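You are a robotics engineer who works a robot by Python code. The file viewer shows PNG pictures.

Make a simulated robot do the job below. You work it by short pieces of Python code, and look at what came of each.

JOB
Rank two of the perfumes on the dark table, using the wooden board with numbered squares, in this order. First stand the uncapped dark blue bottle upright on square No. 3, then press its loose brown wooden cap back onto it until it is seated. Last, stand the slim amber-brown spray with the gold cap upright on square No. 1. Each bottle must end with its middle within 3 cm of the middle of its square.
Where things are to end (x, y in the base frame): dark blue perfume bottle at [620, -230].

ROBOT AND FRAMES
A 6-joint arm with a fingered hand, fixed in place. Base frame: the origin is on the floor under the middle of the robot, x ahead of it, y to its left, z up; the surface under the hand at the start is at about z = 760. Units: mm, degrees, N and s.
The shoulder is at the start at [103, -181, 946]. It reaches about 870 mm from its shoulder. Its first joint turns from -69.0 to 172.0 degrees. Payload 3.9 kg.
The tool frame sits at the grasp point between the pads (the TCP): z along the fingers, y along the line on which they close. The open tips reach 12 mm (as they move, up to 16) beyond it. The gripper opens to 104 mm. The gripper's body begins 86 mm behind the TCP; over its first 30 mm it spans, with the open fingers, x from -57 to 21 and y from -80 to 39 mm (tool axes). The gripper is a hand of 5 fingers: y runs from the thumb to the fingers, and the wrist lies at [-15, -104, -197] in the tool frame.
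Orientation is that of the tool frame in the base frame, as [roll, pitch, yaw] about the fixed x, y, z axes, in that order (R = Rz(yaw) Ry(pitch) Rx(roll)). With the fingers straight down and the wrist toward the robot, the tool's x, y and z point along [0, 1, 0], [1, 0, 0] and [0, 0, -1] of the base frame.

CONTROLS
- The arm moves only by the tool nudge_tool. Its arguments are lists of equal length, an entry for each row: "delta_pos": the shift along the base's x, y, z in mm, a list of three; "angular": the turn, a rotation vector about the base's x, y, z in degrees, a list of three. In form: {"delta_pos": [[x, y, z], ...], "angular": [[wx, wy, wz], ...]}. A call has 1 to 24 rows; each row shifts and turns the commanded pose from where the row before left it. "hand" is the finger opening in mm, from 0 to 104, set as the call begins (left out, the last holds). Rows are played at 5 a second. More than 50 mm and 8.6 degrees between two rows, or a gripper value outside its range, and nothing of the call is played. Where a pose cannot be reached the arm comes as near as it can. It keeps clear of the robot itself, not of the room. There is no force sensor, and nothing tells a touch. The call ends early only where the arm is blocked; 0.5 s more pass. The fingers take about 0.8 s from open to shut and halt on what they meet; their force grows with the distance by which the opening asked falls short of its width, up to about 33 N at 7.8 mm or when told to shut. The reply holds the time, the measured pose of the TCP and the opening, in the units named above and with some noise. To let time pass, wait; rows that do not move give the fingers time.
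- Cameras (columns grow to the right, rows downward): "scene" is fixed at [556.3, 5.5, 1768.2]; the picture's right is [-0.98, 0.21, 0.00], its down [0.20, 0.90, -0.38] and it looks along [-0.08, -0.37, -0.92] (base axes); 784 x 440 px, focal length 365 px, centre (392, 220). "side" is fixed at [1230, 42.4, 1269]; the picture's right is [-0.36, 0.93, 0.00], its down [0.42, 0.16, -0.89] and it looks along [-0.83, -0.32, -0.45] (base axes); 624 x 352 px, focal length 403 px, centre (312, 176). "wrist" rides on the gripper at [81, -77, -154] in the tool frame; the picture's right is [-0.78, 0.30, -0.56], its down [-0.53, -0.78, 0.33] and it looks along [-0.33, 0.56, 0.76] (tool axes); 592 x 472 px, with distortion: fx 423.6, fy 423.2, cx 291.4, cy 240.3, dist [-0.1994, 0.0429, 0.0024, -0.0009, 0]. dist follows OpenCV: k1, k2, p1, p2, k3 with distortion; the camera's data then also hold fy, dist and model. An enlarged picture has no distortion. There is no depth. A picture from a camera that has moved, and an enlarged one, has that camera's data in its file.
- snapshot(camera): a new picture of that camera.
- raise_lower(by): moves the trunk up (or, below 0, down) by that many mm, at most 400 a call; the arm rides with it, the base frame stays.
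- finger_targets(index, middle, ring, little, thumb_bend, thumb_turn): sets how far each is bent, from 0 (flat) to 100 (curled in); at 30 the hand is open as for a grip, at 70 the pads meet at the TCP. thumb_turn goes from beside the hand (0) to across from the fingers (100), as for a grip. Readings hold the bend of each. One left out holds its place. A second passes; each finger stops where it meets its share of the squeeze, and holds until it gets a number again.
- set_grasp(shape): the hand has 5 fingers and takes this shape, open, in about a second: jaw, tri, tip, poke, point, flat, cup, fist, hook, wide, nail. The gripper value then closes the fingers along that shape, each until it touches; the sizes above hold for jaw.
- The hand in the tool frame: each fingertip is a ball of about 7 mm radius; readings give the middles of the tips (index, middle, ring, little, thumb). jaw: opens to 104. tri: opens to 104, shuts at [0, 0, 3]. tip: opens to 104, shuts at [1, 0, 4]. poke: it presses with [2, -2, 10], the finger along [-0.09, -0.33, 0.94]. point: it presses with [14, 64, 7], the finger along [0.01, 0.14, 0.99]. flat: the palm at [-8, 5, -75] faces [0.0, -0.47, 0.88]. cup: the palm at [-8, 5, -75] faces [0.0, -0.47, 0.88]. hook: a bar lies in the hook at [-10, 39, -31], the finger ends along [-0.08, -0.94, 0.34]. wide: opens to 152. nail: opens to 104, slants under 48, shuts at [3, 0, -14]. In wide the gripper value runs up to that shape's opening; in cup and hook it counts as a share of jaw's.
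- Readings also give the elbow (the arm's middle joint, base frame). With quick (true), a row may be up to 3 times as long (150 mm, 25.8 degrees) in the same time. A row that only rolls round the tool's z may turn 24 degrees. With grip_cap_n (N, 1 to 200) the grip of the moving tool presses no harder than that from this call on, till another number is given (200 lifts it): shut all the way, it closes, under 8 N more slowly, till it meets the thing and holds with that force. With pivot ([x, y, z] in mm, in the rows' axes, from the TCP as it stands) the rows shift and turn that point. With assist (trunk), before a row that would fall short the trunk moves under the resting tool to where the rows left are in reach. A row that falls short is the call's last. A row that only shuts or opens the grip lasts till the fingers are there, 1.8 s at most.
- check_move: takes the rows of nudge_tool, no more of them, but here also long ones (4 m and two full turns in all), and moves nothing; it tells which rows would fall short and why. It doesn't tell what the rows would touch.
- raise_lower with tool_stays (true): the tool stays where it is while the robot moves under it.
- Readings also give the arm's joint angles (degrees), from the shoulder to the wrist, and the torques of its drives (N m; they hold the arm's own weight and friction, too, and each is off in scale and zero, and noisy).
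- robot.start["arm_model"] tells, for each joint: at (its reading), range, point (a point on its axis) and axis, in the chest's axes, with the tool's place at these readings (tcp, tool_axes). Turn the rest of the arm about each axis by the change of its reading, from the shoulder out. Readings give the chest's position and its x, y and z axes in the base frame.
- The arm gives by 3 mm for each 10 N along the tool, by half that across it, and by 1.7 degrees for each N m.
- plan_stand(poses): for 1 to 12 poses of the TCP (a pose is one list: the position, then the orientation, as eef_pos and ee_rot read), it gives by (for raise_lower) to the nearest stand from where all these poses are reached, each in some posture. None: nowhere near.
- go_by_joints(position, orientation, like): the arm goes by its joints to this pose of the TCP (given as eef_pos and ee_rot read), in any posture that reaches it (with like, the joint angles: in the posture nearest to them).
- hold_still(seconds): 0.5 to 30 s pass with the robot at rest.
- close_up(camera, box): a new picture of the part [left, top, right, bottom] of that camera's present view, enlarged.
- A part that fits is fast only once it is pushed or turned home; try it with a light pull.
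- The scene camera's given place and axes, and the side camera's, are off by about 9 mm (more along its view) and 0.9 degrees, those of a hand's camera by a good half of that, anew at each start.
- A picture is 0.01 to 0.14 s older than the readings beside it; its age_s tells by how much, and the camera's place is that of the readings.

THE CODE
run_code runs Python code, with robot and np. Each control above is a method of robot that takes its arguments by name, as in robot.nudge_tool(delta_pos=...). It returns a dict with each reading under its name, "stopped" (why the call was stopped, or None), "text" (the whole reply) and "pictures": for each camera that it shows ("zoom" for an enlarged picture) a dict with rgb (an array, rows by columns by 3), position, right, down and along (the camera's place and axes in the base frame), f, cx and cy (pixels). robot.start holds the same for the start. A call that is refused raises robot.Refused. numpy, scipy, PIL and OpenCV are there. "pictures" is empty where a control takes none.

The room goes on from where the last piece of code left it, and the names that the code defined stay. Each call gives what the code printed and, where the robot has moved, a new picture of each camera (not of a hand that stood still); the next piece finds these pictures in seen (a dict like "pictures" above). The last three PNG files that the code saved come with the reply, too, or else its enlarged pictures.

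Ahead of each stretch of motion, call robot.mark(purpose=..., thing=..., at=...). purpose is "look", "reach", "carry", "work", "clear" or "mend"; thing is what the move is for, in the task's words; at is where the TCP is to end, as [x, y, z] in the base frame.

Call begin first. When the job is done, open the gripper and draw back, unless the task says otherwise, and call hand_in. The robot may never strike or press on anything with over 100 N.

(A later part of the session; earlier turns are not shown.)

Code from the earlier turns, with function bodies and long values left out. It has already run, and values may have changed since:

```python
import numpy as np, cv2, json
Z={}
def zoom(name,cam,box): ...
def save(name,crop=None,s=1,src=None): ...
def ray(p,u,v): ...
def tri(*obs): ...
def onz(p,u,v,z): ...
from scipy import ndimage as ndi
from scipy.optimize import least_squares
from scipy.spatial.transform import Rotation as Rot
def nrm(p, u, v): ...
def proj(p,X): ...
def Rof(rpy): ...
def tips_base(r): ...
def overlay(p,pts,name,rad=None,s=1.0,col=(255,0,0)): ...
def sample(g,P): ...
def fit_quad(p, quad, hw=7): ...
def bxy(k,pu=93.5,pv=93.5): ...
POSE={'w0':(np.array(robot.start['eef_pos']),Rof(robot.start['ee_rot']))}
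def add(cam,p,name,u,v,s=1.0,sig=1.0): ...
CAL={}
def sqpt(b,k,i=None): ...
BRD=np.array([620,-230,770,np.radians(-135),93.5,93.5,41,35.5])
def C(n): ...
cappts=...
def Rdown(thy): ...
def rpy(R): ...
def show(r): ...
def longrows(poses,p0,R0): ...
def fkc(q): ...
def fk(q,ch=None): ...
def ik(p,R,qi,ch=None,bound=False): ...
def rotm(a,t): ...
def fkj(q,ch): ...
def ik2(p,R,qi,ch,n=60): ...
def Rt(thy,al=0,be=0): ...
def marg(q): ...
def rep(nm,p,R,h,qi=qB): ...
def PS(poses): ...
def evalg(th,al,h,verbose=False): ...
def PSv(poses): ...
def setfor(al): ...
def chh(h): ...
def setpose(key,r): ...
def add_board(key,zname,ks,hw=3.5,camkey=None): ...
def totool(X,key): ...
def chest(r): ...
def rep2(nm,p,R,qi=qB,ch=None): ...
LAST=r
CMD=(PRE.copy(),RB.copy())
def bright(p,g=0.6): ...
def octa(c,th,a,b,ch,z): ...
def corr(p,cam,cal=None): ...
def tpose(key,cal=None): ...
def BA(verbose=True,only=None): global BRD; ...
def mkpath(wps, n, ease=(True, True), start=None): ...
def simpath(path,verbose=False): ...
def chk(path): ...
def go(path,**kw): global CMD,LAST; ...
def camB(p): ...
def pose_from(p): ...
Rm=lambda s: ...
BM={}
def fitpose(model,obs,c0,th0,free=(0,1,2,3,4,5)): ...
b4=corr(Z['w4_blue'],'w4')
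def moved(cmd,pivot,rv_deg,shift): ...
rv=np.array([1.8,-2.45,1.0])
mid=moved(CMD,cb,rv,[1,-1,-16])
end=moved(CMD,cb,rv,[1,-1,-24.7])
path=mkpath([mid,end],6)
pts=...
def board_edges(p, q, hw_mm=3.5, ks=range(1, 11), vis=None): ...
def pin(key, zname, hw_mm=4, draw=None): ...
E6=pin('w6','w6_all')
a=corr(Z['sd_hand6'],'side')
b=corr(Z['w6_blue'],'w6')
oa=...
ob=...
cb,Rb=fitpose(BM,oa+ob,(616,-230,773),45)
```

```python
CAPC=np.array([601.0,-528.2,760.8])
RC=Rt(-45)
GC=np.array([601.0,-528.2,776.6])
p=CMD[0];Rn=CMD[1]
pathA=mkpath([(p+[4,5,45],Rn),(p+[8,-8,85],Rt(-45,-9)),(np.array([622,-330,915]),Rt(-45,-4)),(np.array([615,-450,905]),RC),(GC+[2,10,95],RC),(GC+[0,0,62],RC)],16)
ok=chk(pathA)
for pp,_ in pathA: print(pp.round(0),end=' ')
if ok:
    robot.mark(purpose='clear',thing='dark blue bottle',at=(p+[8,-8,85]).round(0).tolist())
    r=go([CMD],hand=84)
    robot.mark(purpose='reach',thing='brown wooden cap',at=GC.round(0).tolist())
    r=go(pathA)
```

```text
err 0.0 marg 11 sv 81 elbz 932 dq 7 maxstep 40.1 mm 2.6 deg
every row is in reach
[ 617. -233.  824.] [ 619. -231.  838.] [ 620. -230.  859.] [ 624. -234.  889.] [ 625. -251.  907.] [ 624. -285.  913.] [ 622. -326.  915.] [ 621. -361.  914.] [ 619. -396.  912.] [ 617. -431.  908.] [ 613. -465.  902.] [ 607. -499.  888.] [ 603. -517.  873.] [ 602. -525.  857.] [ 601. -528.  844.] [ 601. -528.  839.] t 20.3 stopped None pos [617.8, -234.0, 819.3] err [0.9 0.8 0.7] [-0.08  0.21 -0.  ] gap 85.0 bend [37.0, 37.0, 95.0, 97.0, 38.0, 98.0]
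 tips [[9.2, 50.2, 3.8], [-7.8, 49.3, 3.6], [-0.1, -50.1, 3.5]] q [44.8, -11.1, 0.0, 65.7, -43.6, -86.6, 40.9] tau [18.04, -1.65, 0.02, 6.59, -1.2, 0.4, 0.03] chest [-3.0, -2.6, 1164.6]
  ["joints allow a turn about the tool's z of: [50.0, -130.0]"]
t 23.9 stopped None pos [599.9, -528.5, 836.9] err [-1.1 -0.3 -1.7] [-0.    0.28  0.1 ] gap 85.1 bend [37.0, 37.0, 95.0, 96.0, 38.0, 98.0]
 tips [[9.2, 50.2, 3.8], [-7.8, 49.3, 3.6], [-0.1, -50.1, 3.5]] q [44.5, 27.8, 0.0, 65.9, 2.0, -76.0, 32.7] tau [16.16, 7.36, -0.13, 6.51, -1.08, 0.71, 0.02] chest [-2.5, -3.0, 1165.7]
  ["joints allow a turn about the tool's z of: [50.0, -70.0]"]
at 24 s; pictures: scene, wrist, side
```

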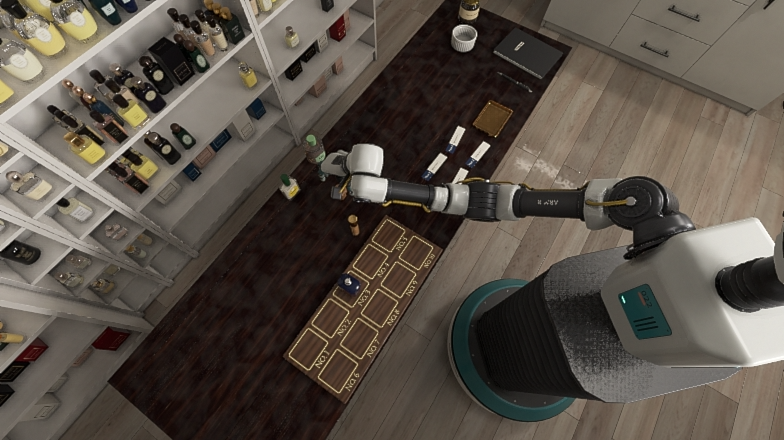

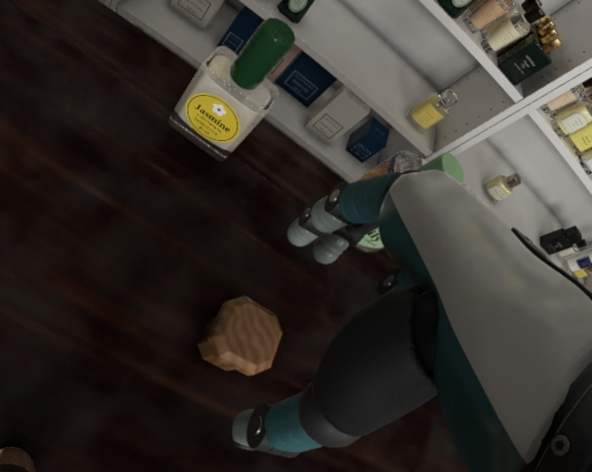

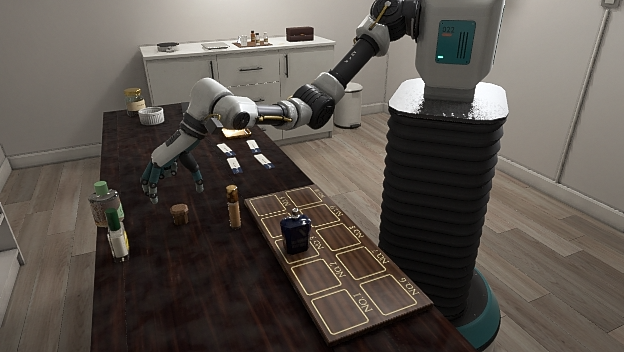

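```python
setpose('w7',LAST);CAL['w7']=np.zeros(6)
zoom('w7_cap','wrist',[185,280,305,390]);zoom('sd_hand7','side',[130,160,230,232])
zoom('sc_blue7','scene',[328,268,370,300]);zoom('sd_blue7','side',[262,202,332,258])
for n in ('w7_cap','sc_blue7','sd_blue7'): save(n,s=2,src=bright(Z[n],.7)['rgb'])
```

```text
w7_cap {'f': 1747.3, 'cx': 494.7, 'cy': -164.3} (476, 592, 3)
sd_hand7 {'f': 1969.4, 'cx': 957.3, 'cy': 78.2} (352, 624, 3)
sc_blue7 {'f': 5019.4, 'cx': 983.2, 'cy': -660.0} (440, 784, 3)
sd_blue7 {'f': 2532.1, 'cx': 406.3, 'cy': -163.4} (352, 624, 3)
at 24 s; pictures: w7_cap.png, sc_blue7.png, sd_blue7.png
```

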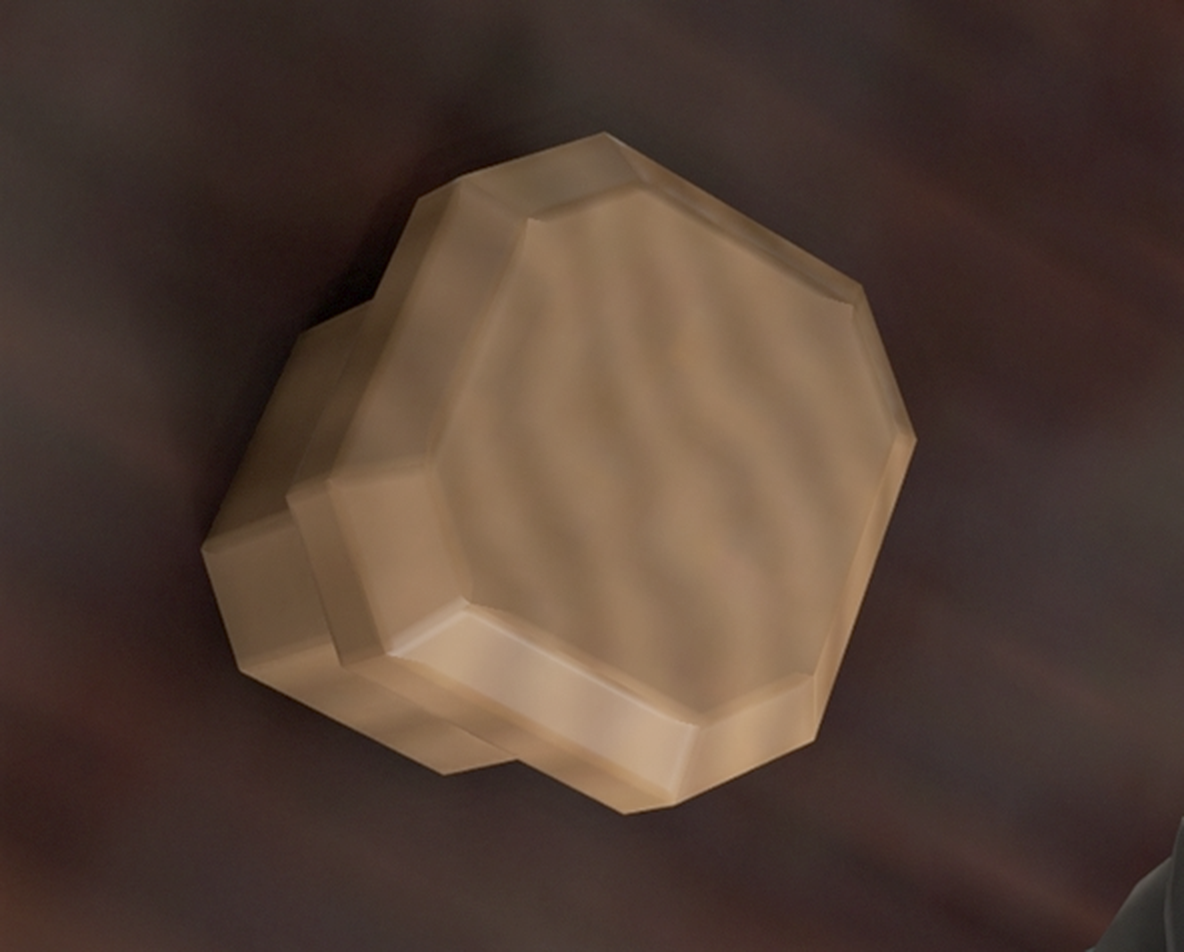

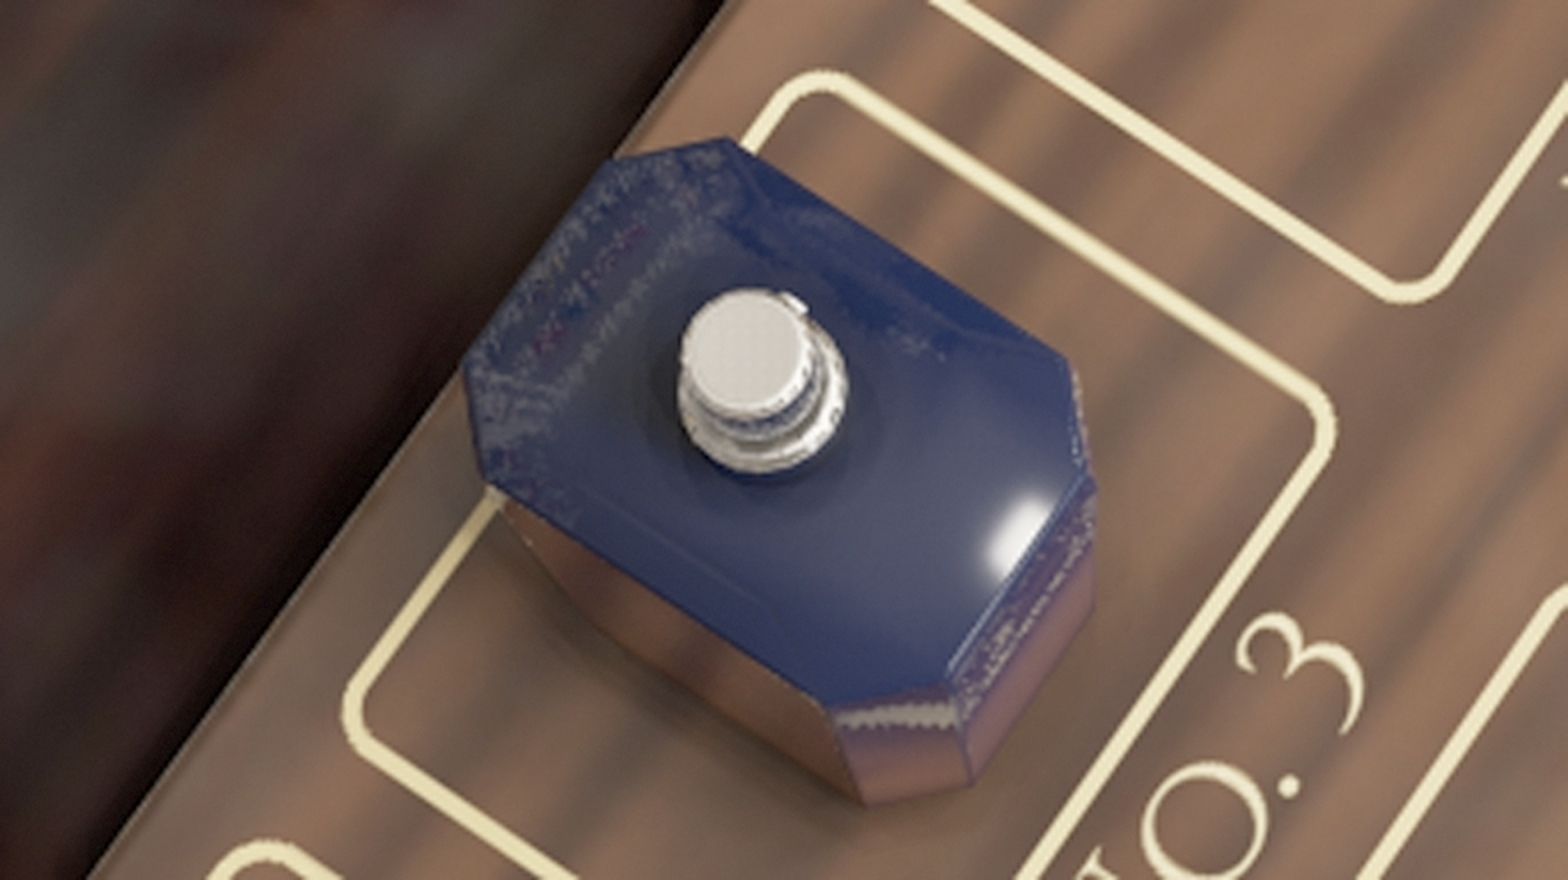

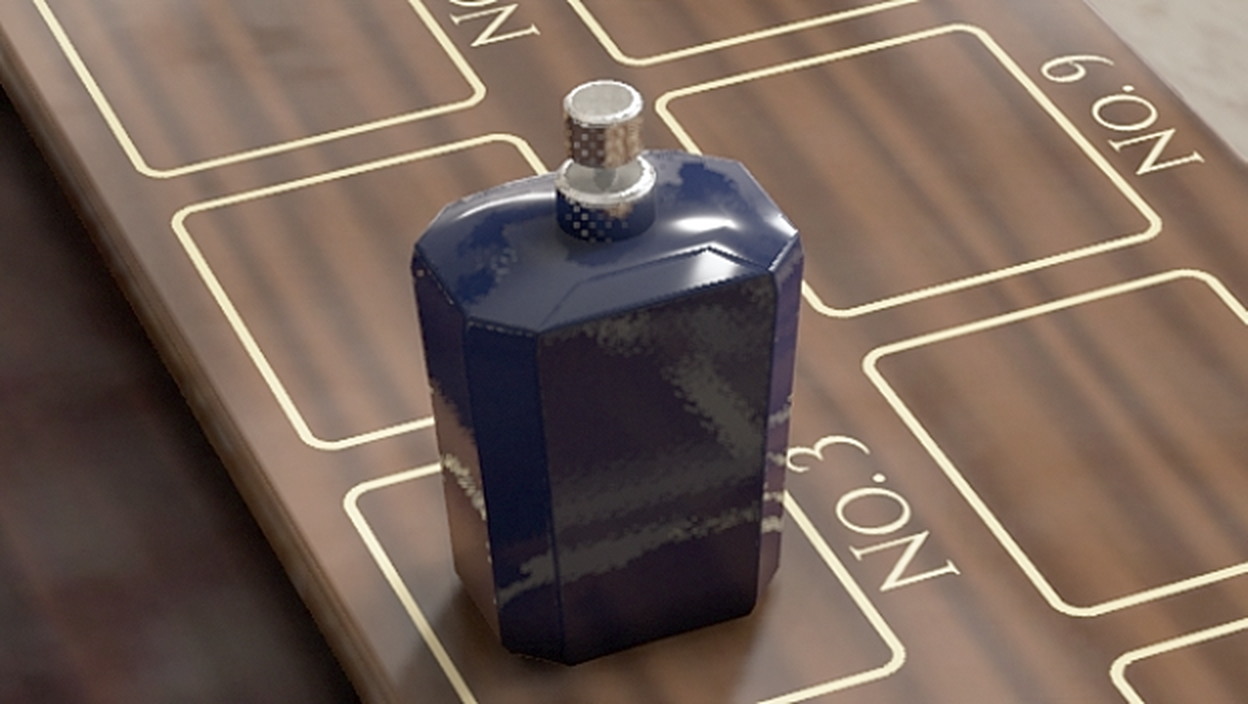

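```python
def capmodel(x):
    at,ct,zt,am,cm,zm,zl,ab,cb_=x;M={}
    for nm,a_,c_,z_ in (('t',at,ct,zt),('m',am,cm,zm),('l',am,cm,zl),('b',ab,cb_,0)):
        for i,X in enumerate(octa((0,0),0,a_,a_,c_,z_)): M[nm+str(i)]=X
    return M
wc={'t7':(529,220),'t0':(432,460),'t1':(466,602),'t2':(695,724),'t3':(811,675),'t4':(895,437),'t5':(852,305),'t6':(642,188),'m7':(462,177),'m0':(330,480),'m1':(388,655),'m2':(675,805),'m3':(815,741),'m4':(916,439),'m5':(861,285),'m6':(605,132),'l7':(419,198),'l0':(286,495),'l1':(343,667),'l2':(625,814),'b7':(301,332),'b0':(201,547),'b1':(241,671),'b2':(444,775)}
ren={'0':'6','1':'7','2':'0','3':'1','4':'2'}
a=C('sc_cap');b=C('sd_cap')
fx=[]
for n,(u,v) in cappts.items():
    nn={'top':'t','mid':'m','low':'l','bot':'b'}[n[:3]]+ren[n[3]];fx+=[(a,nn,*u,2),(b,nn,*v,2)]
def f(x):
    M=capmodel(x[:9]);R=rotm([0,0,1],np.radians(x[12]));r=[]
    cal=dict(CAL);cal['w7']=np.r_[x[13:16],0,0,0];q=corr(Z['w7_cap'],'w7',cal)
    for p,n,u,v,s in fx+[(q,n,u,v,2) for n,(u,v) in wc.items()]:
        X=x[9:12]+R@M[n];d=(X-p['position'])@p['along']
        r+=list((proj(p,X)-np.array([u,v])/s)*d/p['f']/(0.15 if p is q else 0.35))
    return np.r_[r,x[13:16]/1.5]
s=least_squares(f,[14.6,6.2,37.6,18.5,7.8,33.4,26.6,14.4,6,601,-528,760.8,45,0,0,0],loss='soft_l1');print(s.x.round(2),np.sqrt(np.mean(s.fun**2)))
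CM=capmodel(s.x[:9]);CAPC=s.x[9:12];CAPTH=s.x[12];CAL['w7']=np.r_[s.x[13:16],0,0,0]
pw,Rw=pose_from(Z['w7_cap']);print('cam-derived tcp',pw.round(1),'corrected',(pw+s.x[13:16]).round(1),'reading',LAST['eef_pos'],'cmd',CMD[0])
a=corr(Z['sc_blue7'],'scene');b=corr(Z['sd_blue7'],'side')
PUMP,e=tri((a,746/2,351/2),(b,603/2,102/2));print('pump',PUMP,e,'collar',tri((a,763/2,388/2),(b,605/2,180/2)))
oa=[(a,n,u,v,2) for n,(u,v) in {'s7':(482,474),'s0':(828,704),'s1':(946,682),'s2':(1087,474),'s3':(1067,358),'s4':(727,137),'s5':(612,158),'s6':(463,364),'b0':(865,805),'b1':(971,786),'top':(746,351)}.items()]
ob=[(b,n,u,v,2) for n,(u,v) in {'s7':(538,334),'s0':(772,273),'s1':(801,234),'s6':(468,323),'b7':(570,665),'b0':(753,613),'b6':(505,650),'top':(603,102)}.items()]
cb,Rb=fitpose(BM,oa+ob,(616,-230,773),45,free=(0,1,2,5))
overlay(bright(corr(Z['sd_hand7'],'side')),tips_base(LAST)[[0,1,4]],'o2',7,2.5)
```

```text
[  14.93    6.34   37.26   18.82    7.92   33.04   26.33   14.74    6.24
  601.27 -528.35  760.79   45.33   -0.87    0.98   -0.85] 0.6649164963346641
cam-derived tcp [ 601.  -528.1  836.3] corrected [ 600.1 -527.1  835.4] reading [599.9, -528.5, 836.9] cmd [ 601.  -528.2  838.6]
pump [ 615.4 -230.5  863.4] [0.0, 0.0] collar (array([ 615.2, -230.6,  849.1]), [0.0, 0.0])
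c [ 615.32 -230.33  772.75] axis [0. 0. 1.] tilt 0.00 yaw 45.4 rms mm 0.47
at 24 s; pictures: o2.png
```

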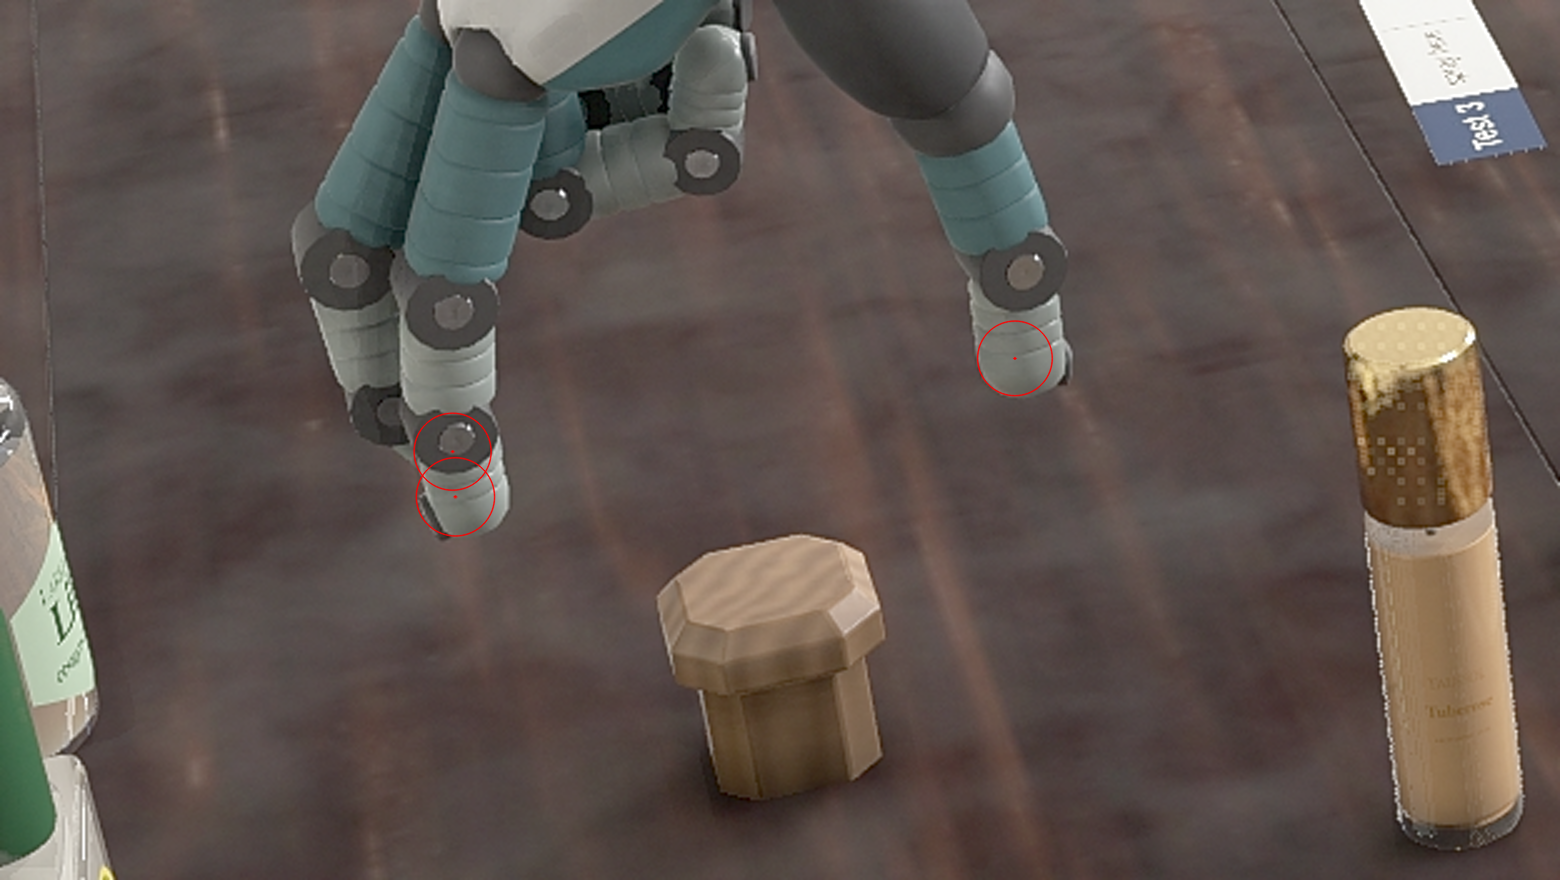

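```python
RC=Rt(-44.8)
path=mkpath([(np.array([601.8,-529.0,778.7]),RC)],6)
simpath(path);r=go(path,hand=56)
setpose('w8',LAST);CAL['w8']=np.zeros(6)
zoom('w8_cap','wrist',[215,225,375,420]);zoom('sd_hand8','side',[145,180,215,230])
print(pose_from(Z['w8_cap'])[0])
overlay(bright(corr(Z['w8_cap'],'w8')),[CAPC+rotm([0,0,1],np.radians(CAPTH))@CM[n] for n in CM if n[0] in 'mb'],'o1',None,2)
overlay(bright(corr(Z['sd_hand8'],'side')),tips_base(LAST)[[0,1,4]],'o2',7,2.5)
```

```text
err 0.0 marg 41 sv 76 elbz 945 dq 2 maxstep 13.7 mm 0.0 deg
t 25.5 stopped None pos [601.7, -530.5, 778.6] err [-0.1 -1.5 -0.1] [-0.    0.28 -0.  ] gap 55.8 bend [48.0, 49.0, 95.0, 96.0, 49.0, 100.0]
 tips [[9.0, 34.8, 4.9], [-8.2, 34.2, 3.7], [0.3, -36.1, 2.8]] q [43.0, 25.9, 0.0, 57.6, 0.3, -66.4, 34.0] tau [15.98, 7.35, -0.06, 7.17, -1.11, 0.65, 0.05] chest [-2.4, -3.1, 1165.7]
  ["joints allow a turn about the tool's z of: [50.0, -60.0]"]
w8_cap {'f': 992.5, 'cx': 286.7, 'cy': 36.2} (476, 592, 3)
sd_hand8 {'f': 2835.9, 'cx': 1241.3, 'cy': -28.2} (352, 624, 3)
[ 603.59464908 -530.60507793  779.07195049]
at 25 s; pictures: scene, wrist, side, o1.png, o2.png
```

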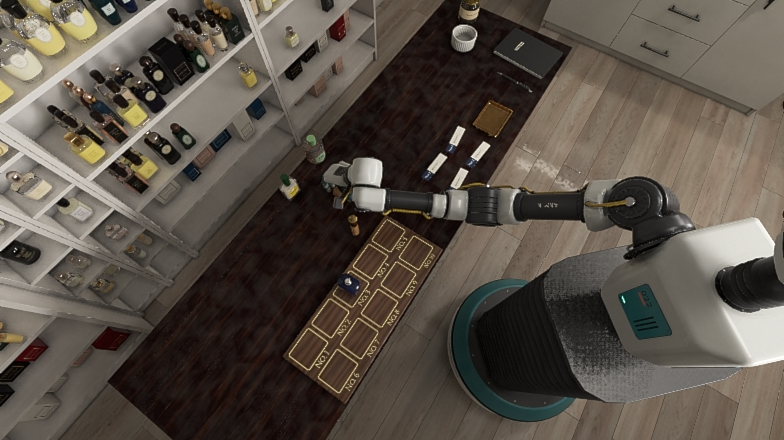

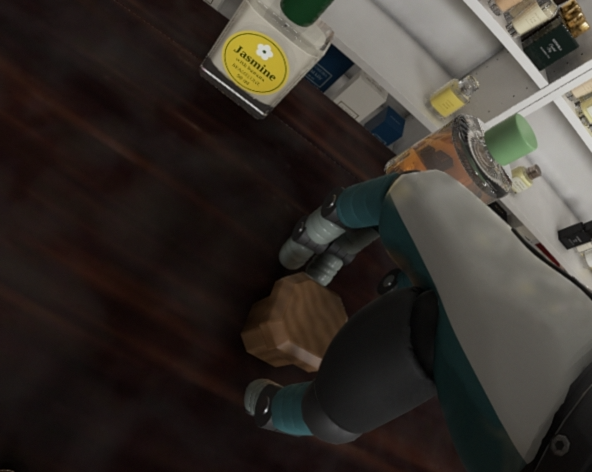

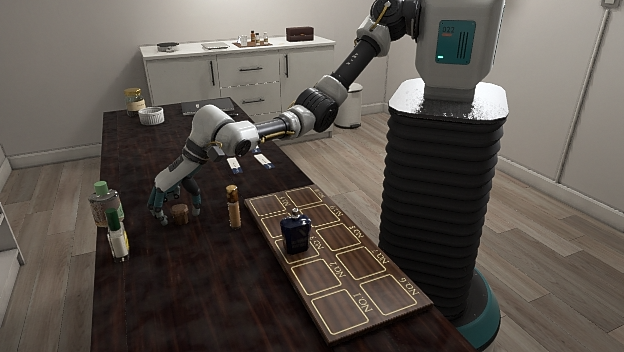

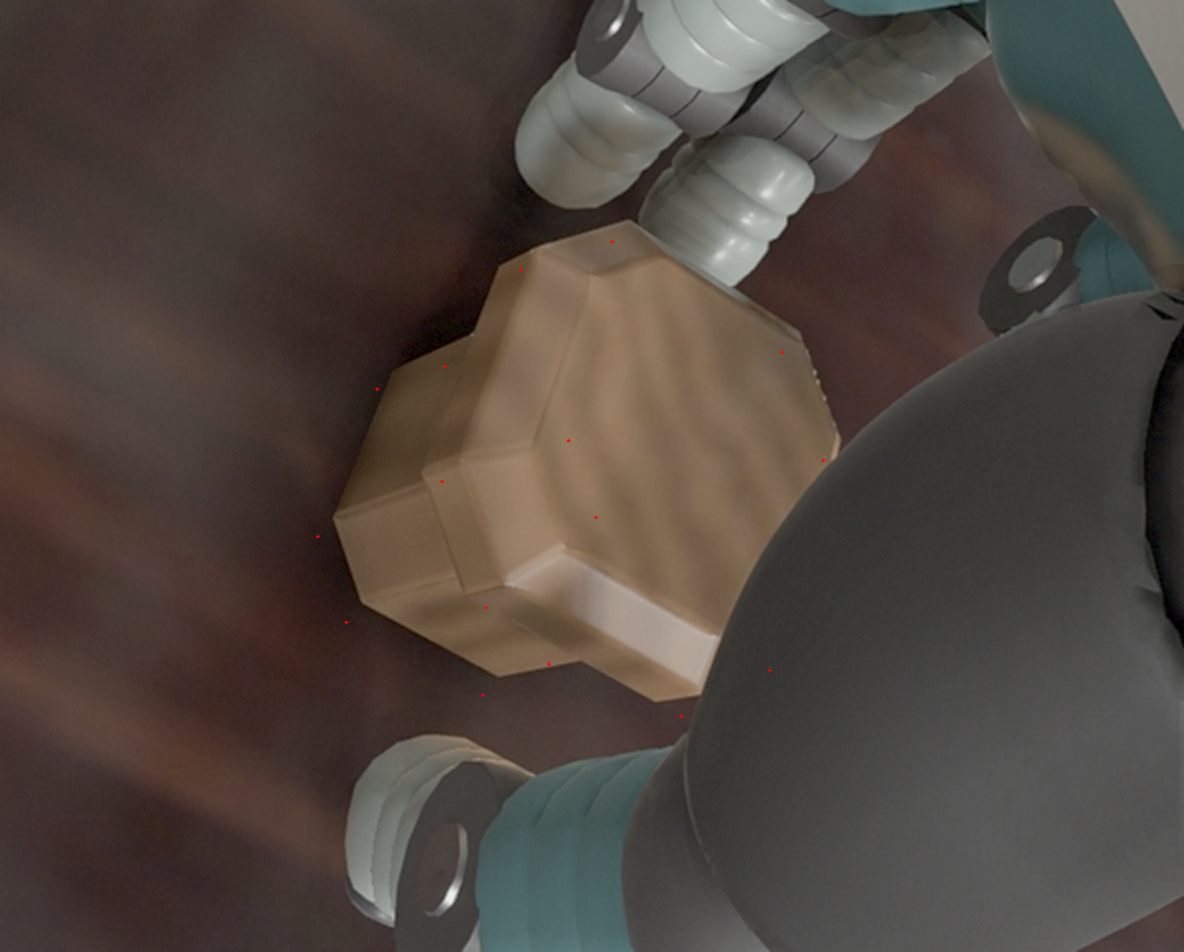

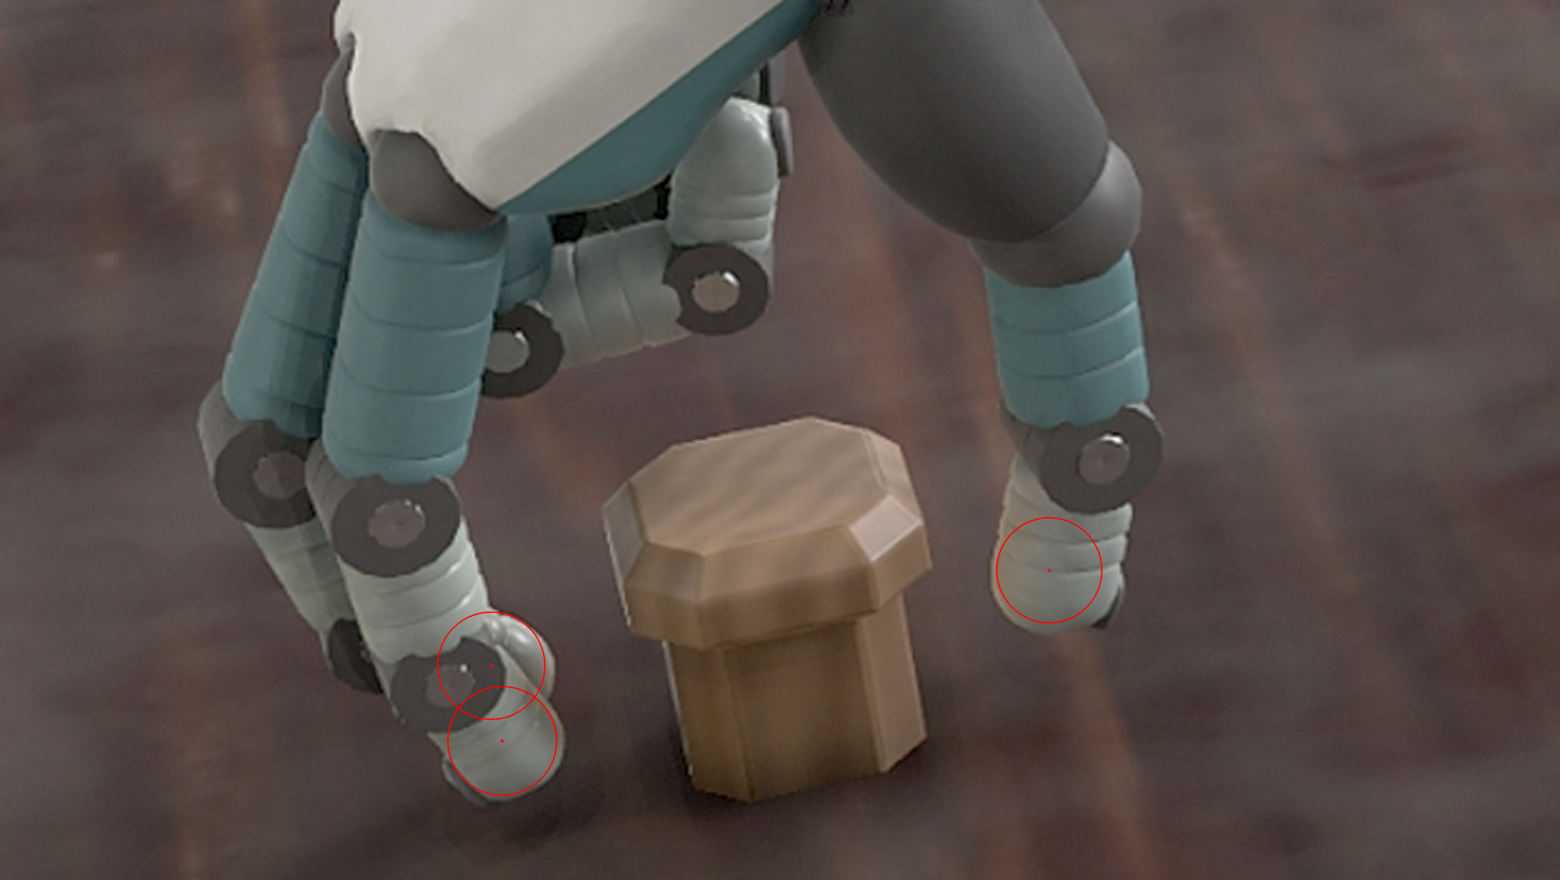

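```python
views={'w0':'w0_board','w1':'w1_board','w2':'w2_blue','w3':'w3_blue','w4':'w4_blue','w5':'w5_blue','w6':'w6_blue','w7':'w7_cap','w8':'w8_cap'}
ms=[(POSE[k][1].T@(Z[z]['position']-POSE[k][0]),POSE[k][1].T@camB(Z[z])) for k,z in views.items()]
print(np.mean([m[0] for m in ms],0),np.std([m[0] for m in ms],0))
MB=Rot.from_matrix(np.array([m[1] for m in ms])).mean().as_matrix();MT=np.array([81.2,-77.2,-153.9]);print(MB.T.round(3))
def toolcam(p):
    q=dict(p);c=CAL['wrist'];q['position']=MT+MB@c[:3];q['right'],q['down'],q['along']=(MB@cv2.Rodrigues(np.radians(c[3:]))[0]).T;return q
def incam(p,pos,R):
    q=toolcam(p);q['position']=pos+R@q['position']
    for k in('right','down','along'): q[k]=R@q[k]
    return q
wc8={'t7':(589,274),'t0':(531,445),'t1':(563,544),'t2':(719,634),'t6':(660,251),'m7':(539,248),'m0':(461,458),'m1':(506,585),'m2':(700,694),'m5':(800,331),'m6':(629,220),'l7':(499,267),'l0':(424,473),'l1':(467,594),'l2':(657,701),'b7':(393,370),'b0':(333,517),'b1':(362,602),'b2':(499,676)}
q=incam(Z['w8_cap'],np.zeros(3),Rt(-45))
c,R=fitpose(CM,[(q,n,u,v,2) for n,(u,v) in wc8.items()],(0,0,-17),45)
c,R=fitpose(CM,[(q,n,u,v,2) for n,(u,v) in wc8.items()],(0,0,-17),45,free=(0,1,2,5))
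print('cap base in tool frame',Rt(-45).T@c,'tcp',CAPC-c)
# fingertips as the wrist camera sees them
tq=toolcam(Z['w8_cap'])
overlay(bright(tq),np.array(LAST['fingertips'])[[0,1,4]],'o1',7,2)
```

```text
[  82.18464425  -77.16871298 -153.94659982] [1.04345807 0.77735422 0.79845369]
[[-0.777  0.295 -0.556]
 [-0.534 -0.778  0.333]
 [-0.334  0.555  0.762]]
c [ -0.83   0.62 -16.06] axis [-7.e-04 -9.e-04  1.e+00] tilt 0.07 yaw 45.1 rms mm 0.12
c [ -0.85   0.61 -16.04] axis [0. 0. 1.] tilt 0.00 yaw 45.1 rms mm 0.12
cap base in tool frame [-0.16884583 -1.0356845  16.04103342] tcp [ 602.1190921  -528.95808627  776.82872518]
at 25 s; pictures: o1.png
```

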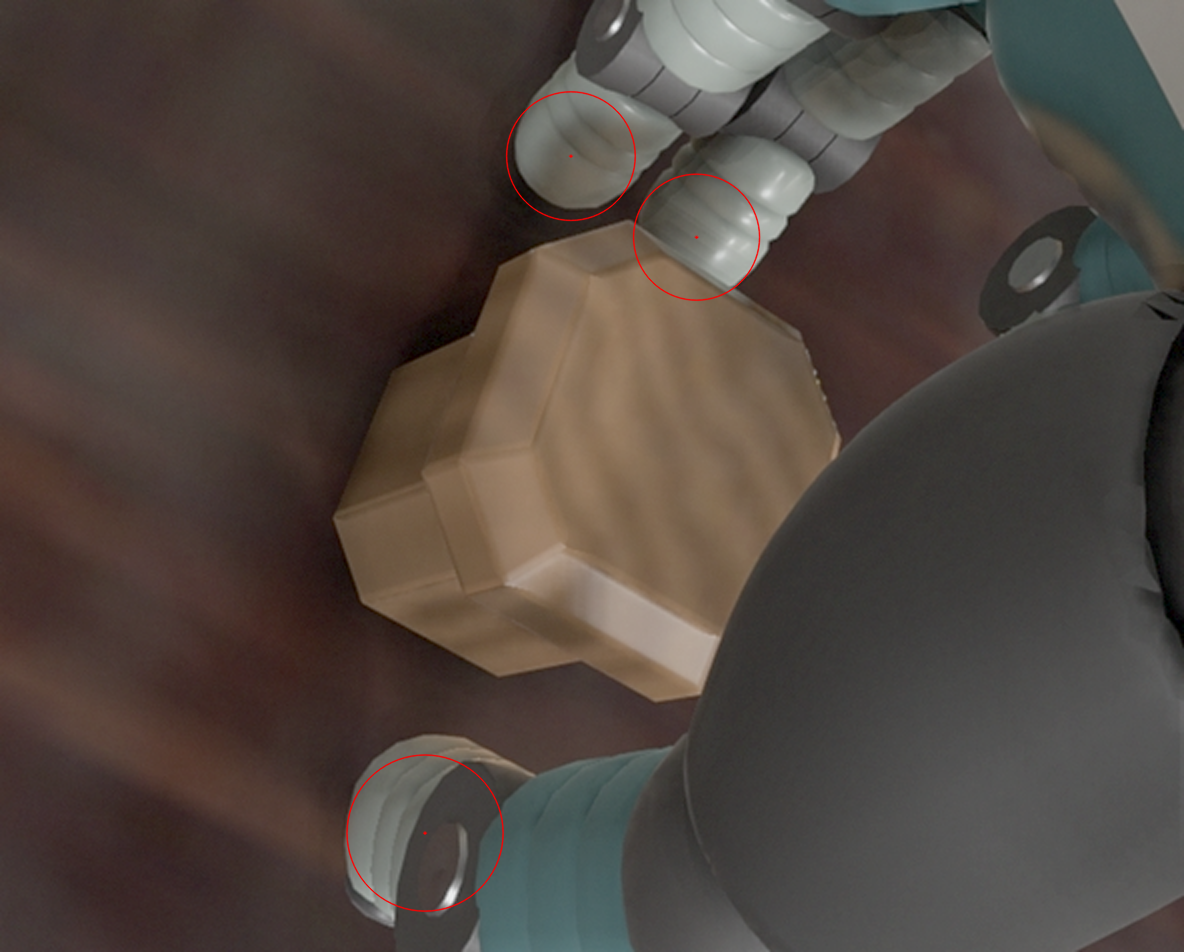

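```python
r=go([CMD],hand=24,grip_cap_n=12)
setpose('w9',LAST);CAL['w9']=np.zeros(6)
zoom('w9_cap','wrist',[215,225,375,420]);zoom('sd_hand9','side',[145,180,215,230])
overlay(bright(toolcam(Z['w9_cap'])),[Rt(-45).T@(c+R@CM[n]) for n in wc8],'o1',None,2)
overlay(bright(corr(Z['sd_hand9'],'side')),[CAPC+rotm([0,0,1],np.radians(CAPTH))@CM[n] for n in CM if n[0] in 'mb'],'o2',None,2.5)
```

```text
t 26.8 stopped None pos [601.6, -530.4, 778.9] err [-0.2 -1.4  0.2] [-0.14  0.28 -0.  ] gap 24.8 bend [62.0, 61.0, 98.0, 99.0, 60.0, 100.0]
 tips [[8.9, 17.9, 4.1], [-9.7, 19.4, 4.5], [-0.2, -21.4, 3.1]] q [43.0, 25.9, 0.0, 57.7, 0.3, -66.4, 34.0] tau [16.51, 8.01, -0.03, 7.05, -1.05, 0.64, 0.02] chest [-2.4, -3.0, 1165.7]
  ["joints allow a turn about the tool's z of: [50.0, -60.0]"]
w9_cap {'f': 992.5, 'cx': 286.7, 'cy': 36.2} (476, 592, 3)
sd_hand9 {'f': 2835.9, 'cx': 1241.3, 'cy': -28.2} (352, 624, 3)
at 27 s; pictures: scene, wrist, side, o1.png, o2.png
```

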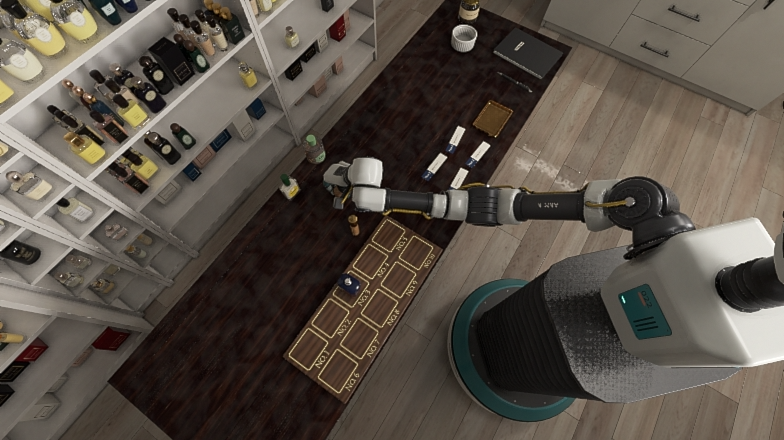

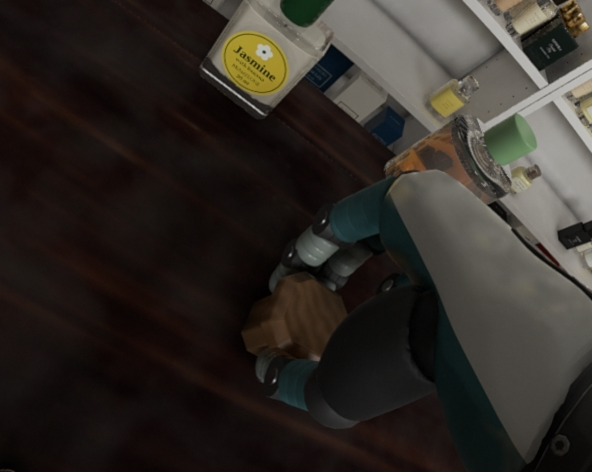

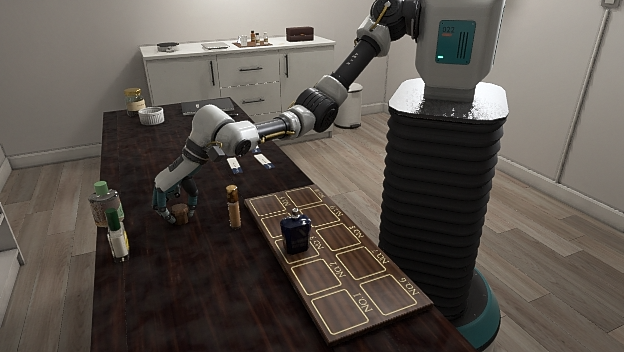

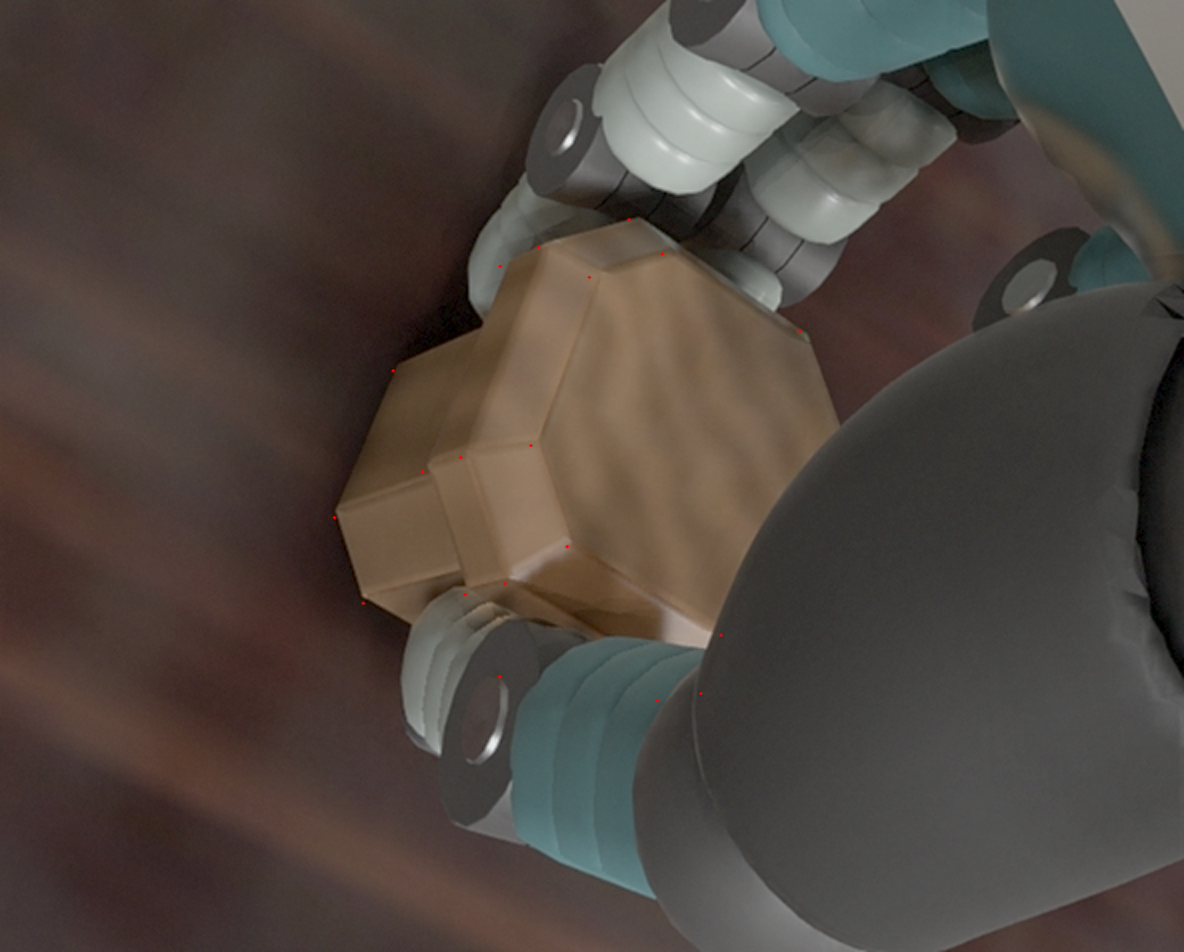

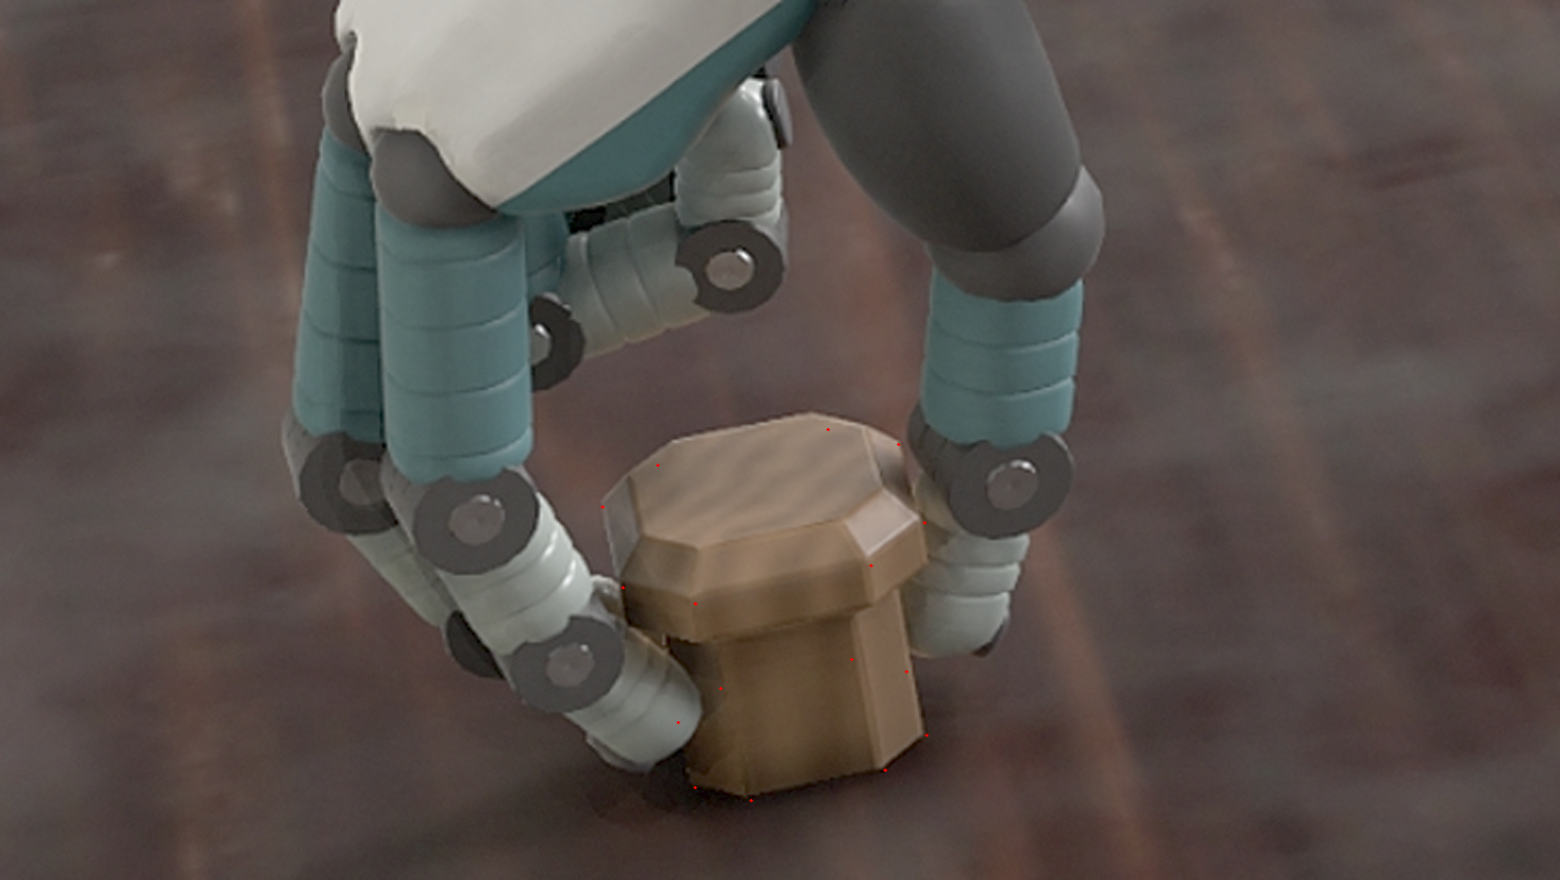

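```python
tgt=np.array([PUMP[0]+0.8,PUMP[1]-0.6,863.4+15+16+1.5])
p=CMD[0]
path=mkpath([(p+[0,1,40],RC),(np.array([606,-500,885]),RC),(np.array([612,-420,918]),RC),(np.array([616,-300,922]),RC),(tgt+[0,-8,14],RC),(tgt,RC)],18)
robot.mark(purpose='carry',thing='brown wooden cap',at=[616,-231,866])
for pp,_ in path: print(pp.round(0),end=' ')
if chk(path): r=go(path)
def looks(key,sbox=[262,180,332,240]):
    setpose(key,LAST);CAL[key]=np.zeros(6)
    zoom(key+'_cap','wrist',[195,235,355,430]);zoom(key+'_all','wrist',[0,60,440,472]);zoom('sd_'+key,'side',sbox)
    pin(key,key+'_all')
    save(key+'_cap',s=2,src=bright(Z[key+'_cap'])['rgb']);save('sd_'+key,s=2.5,src=bright(Z['sd_'+key],.7)['rgb'])
looks('wa',[258,168,338,232])
```

```text
[ 602. -529.  783.] [ 602. -529.  794.] [ 602. -528.  811.] [ 602. -526.  832.] [ 604. -517.  859.] [ 606. -501.  884.] [ 608. -479.  900.] [ 610. -449.  912.] [ 612. -418.  918.] [ 613. -388.  920.] [ 615. -358.  921.] [ 616. -327.  922.] [ 616. -296.  922.] [ 616. -269.  919.] [ 616. -248.  914.] [ 616. -237.  908.] [ 616. -233.  900.] [ 616. -231.  896.] err 0.0 marg 13 sv 77 elbz 935 dq 5 maxstep 32.9 mm 0.0 deg
every row is in reach
t 31.0 stopped None pos [615.5, -232.0, 896.4] err [-0.7 -0.9  0.5] [-0.14  0.28 -0.  ] gap 23.8 bend [61.0, 61.0, 99.0, 100.0, 60.0, 100.0]
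 tips [[8.9, 17.9, 4.1], [-9.7, 19.4, 4.5], [0.0, -21.5, 2.9]] q [46.4, -10.1, 0.0, 81.1, -35.2, -94.5, 38.0] tau [17.93, -1.58, -0.08, 6.42, -0.94, 0.59, -0.01] chest [-3.6, -2.1, 1164.7]
  ["joints allow a turn about the tool's z of: [60.0, -150.0]"]
wa_cap {'f': 984.6, 'cx': 336.3, 'cy': 12.4} (476, 592, 3)
wa_all {'f': 413.5, 'cx': 363.7, 'cy': 207.1} (476, 592, 3)
sd_wa {'f': 2215.6, 'cx': 389.0, 'cy': 44.0} (352, 624, 3)
wa 106 [-2.14  2.23 -1.5   0.06 -0.16 -0.09] median px 0.04
at 31 s; pictures: scene, wrist, side, wa_cap.png, sd_wa.png
```

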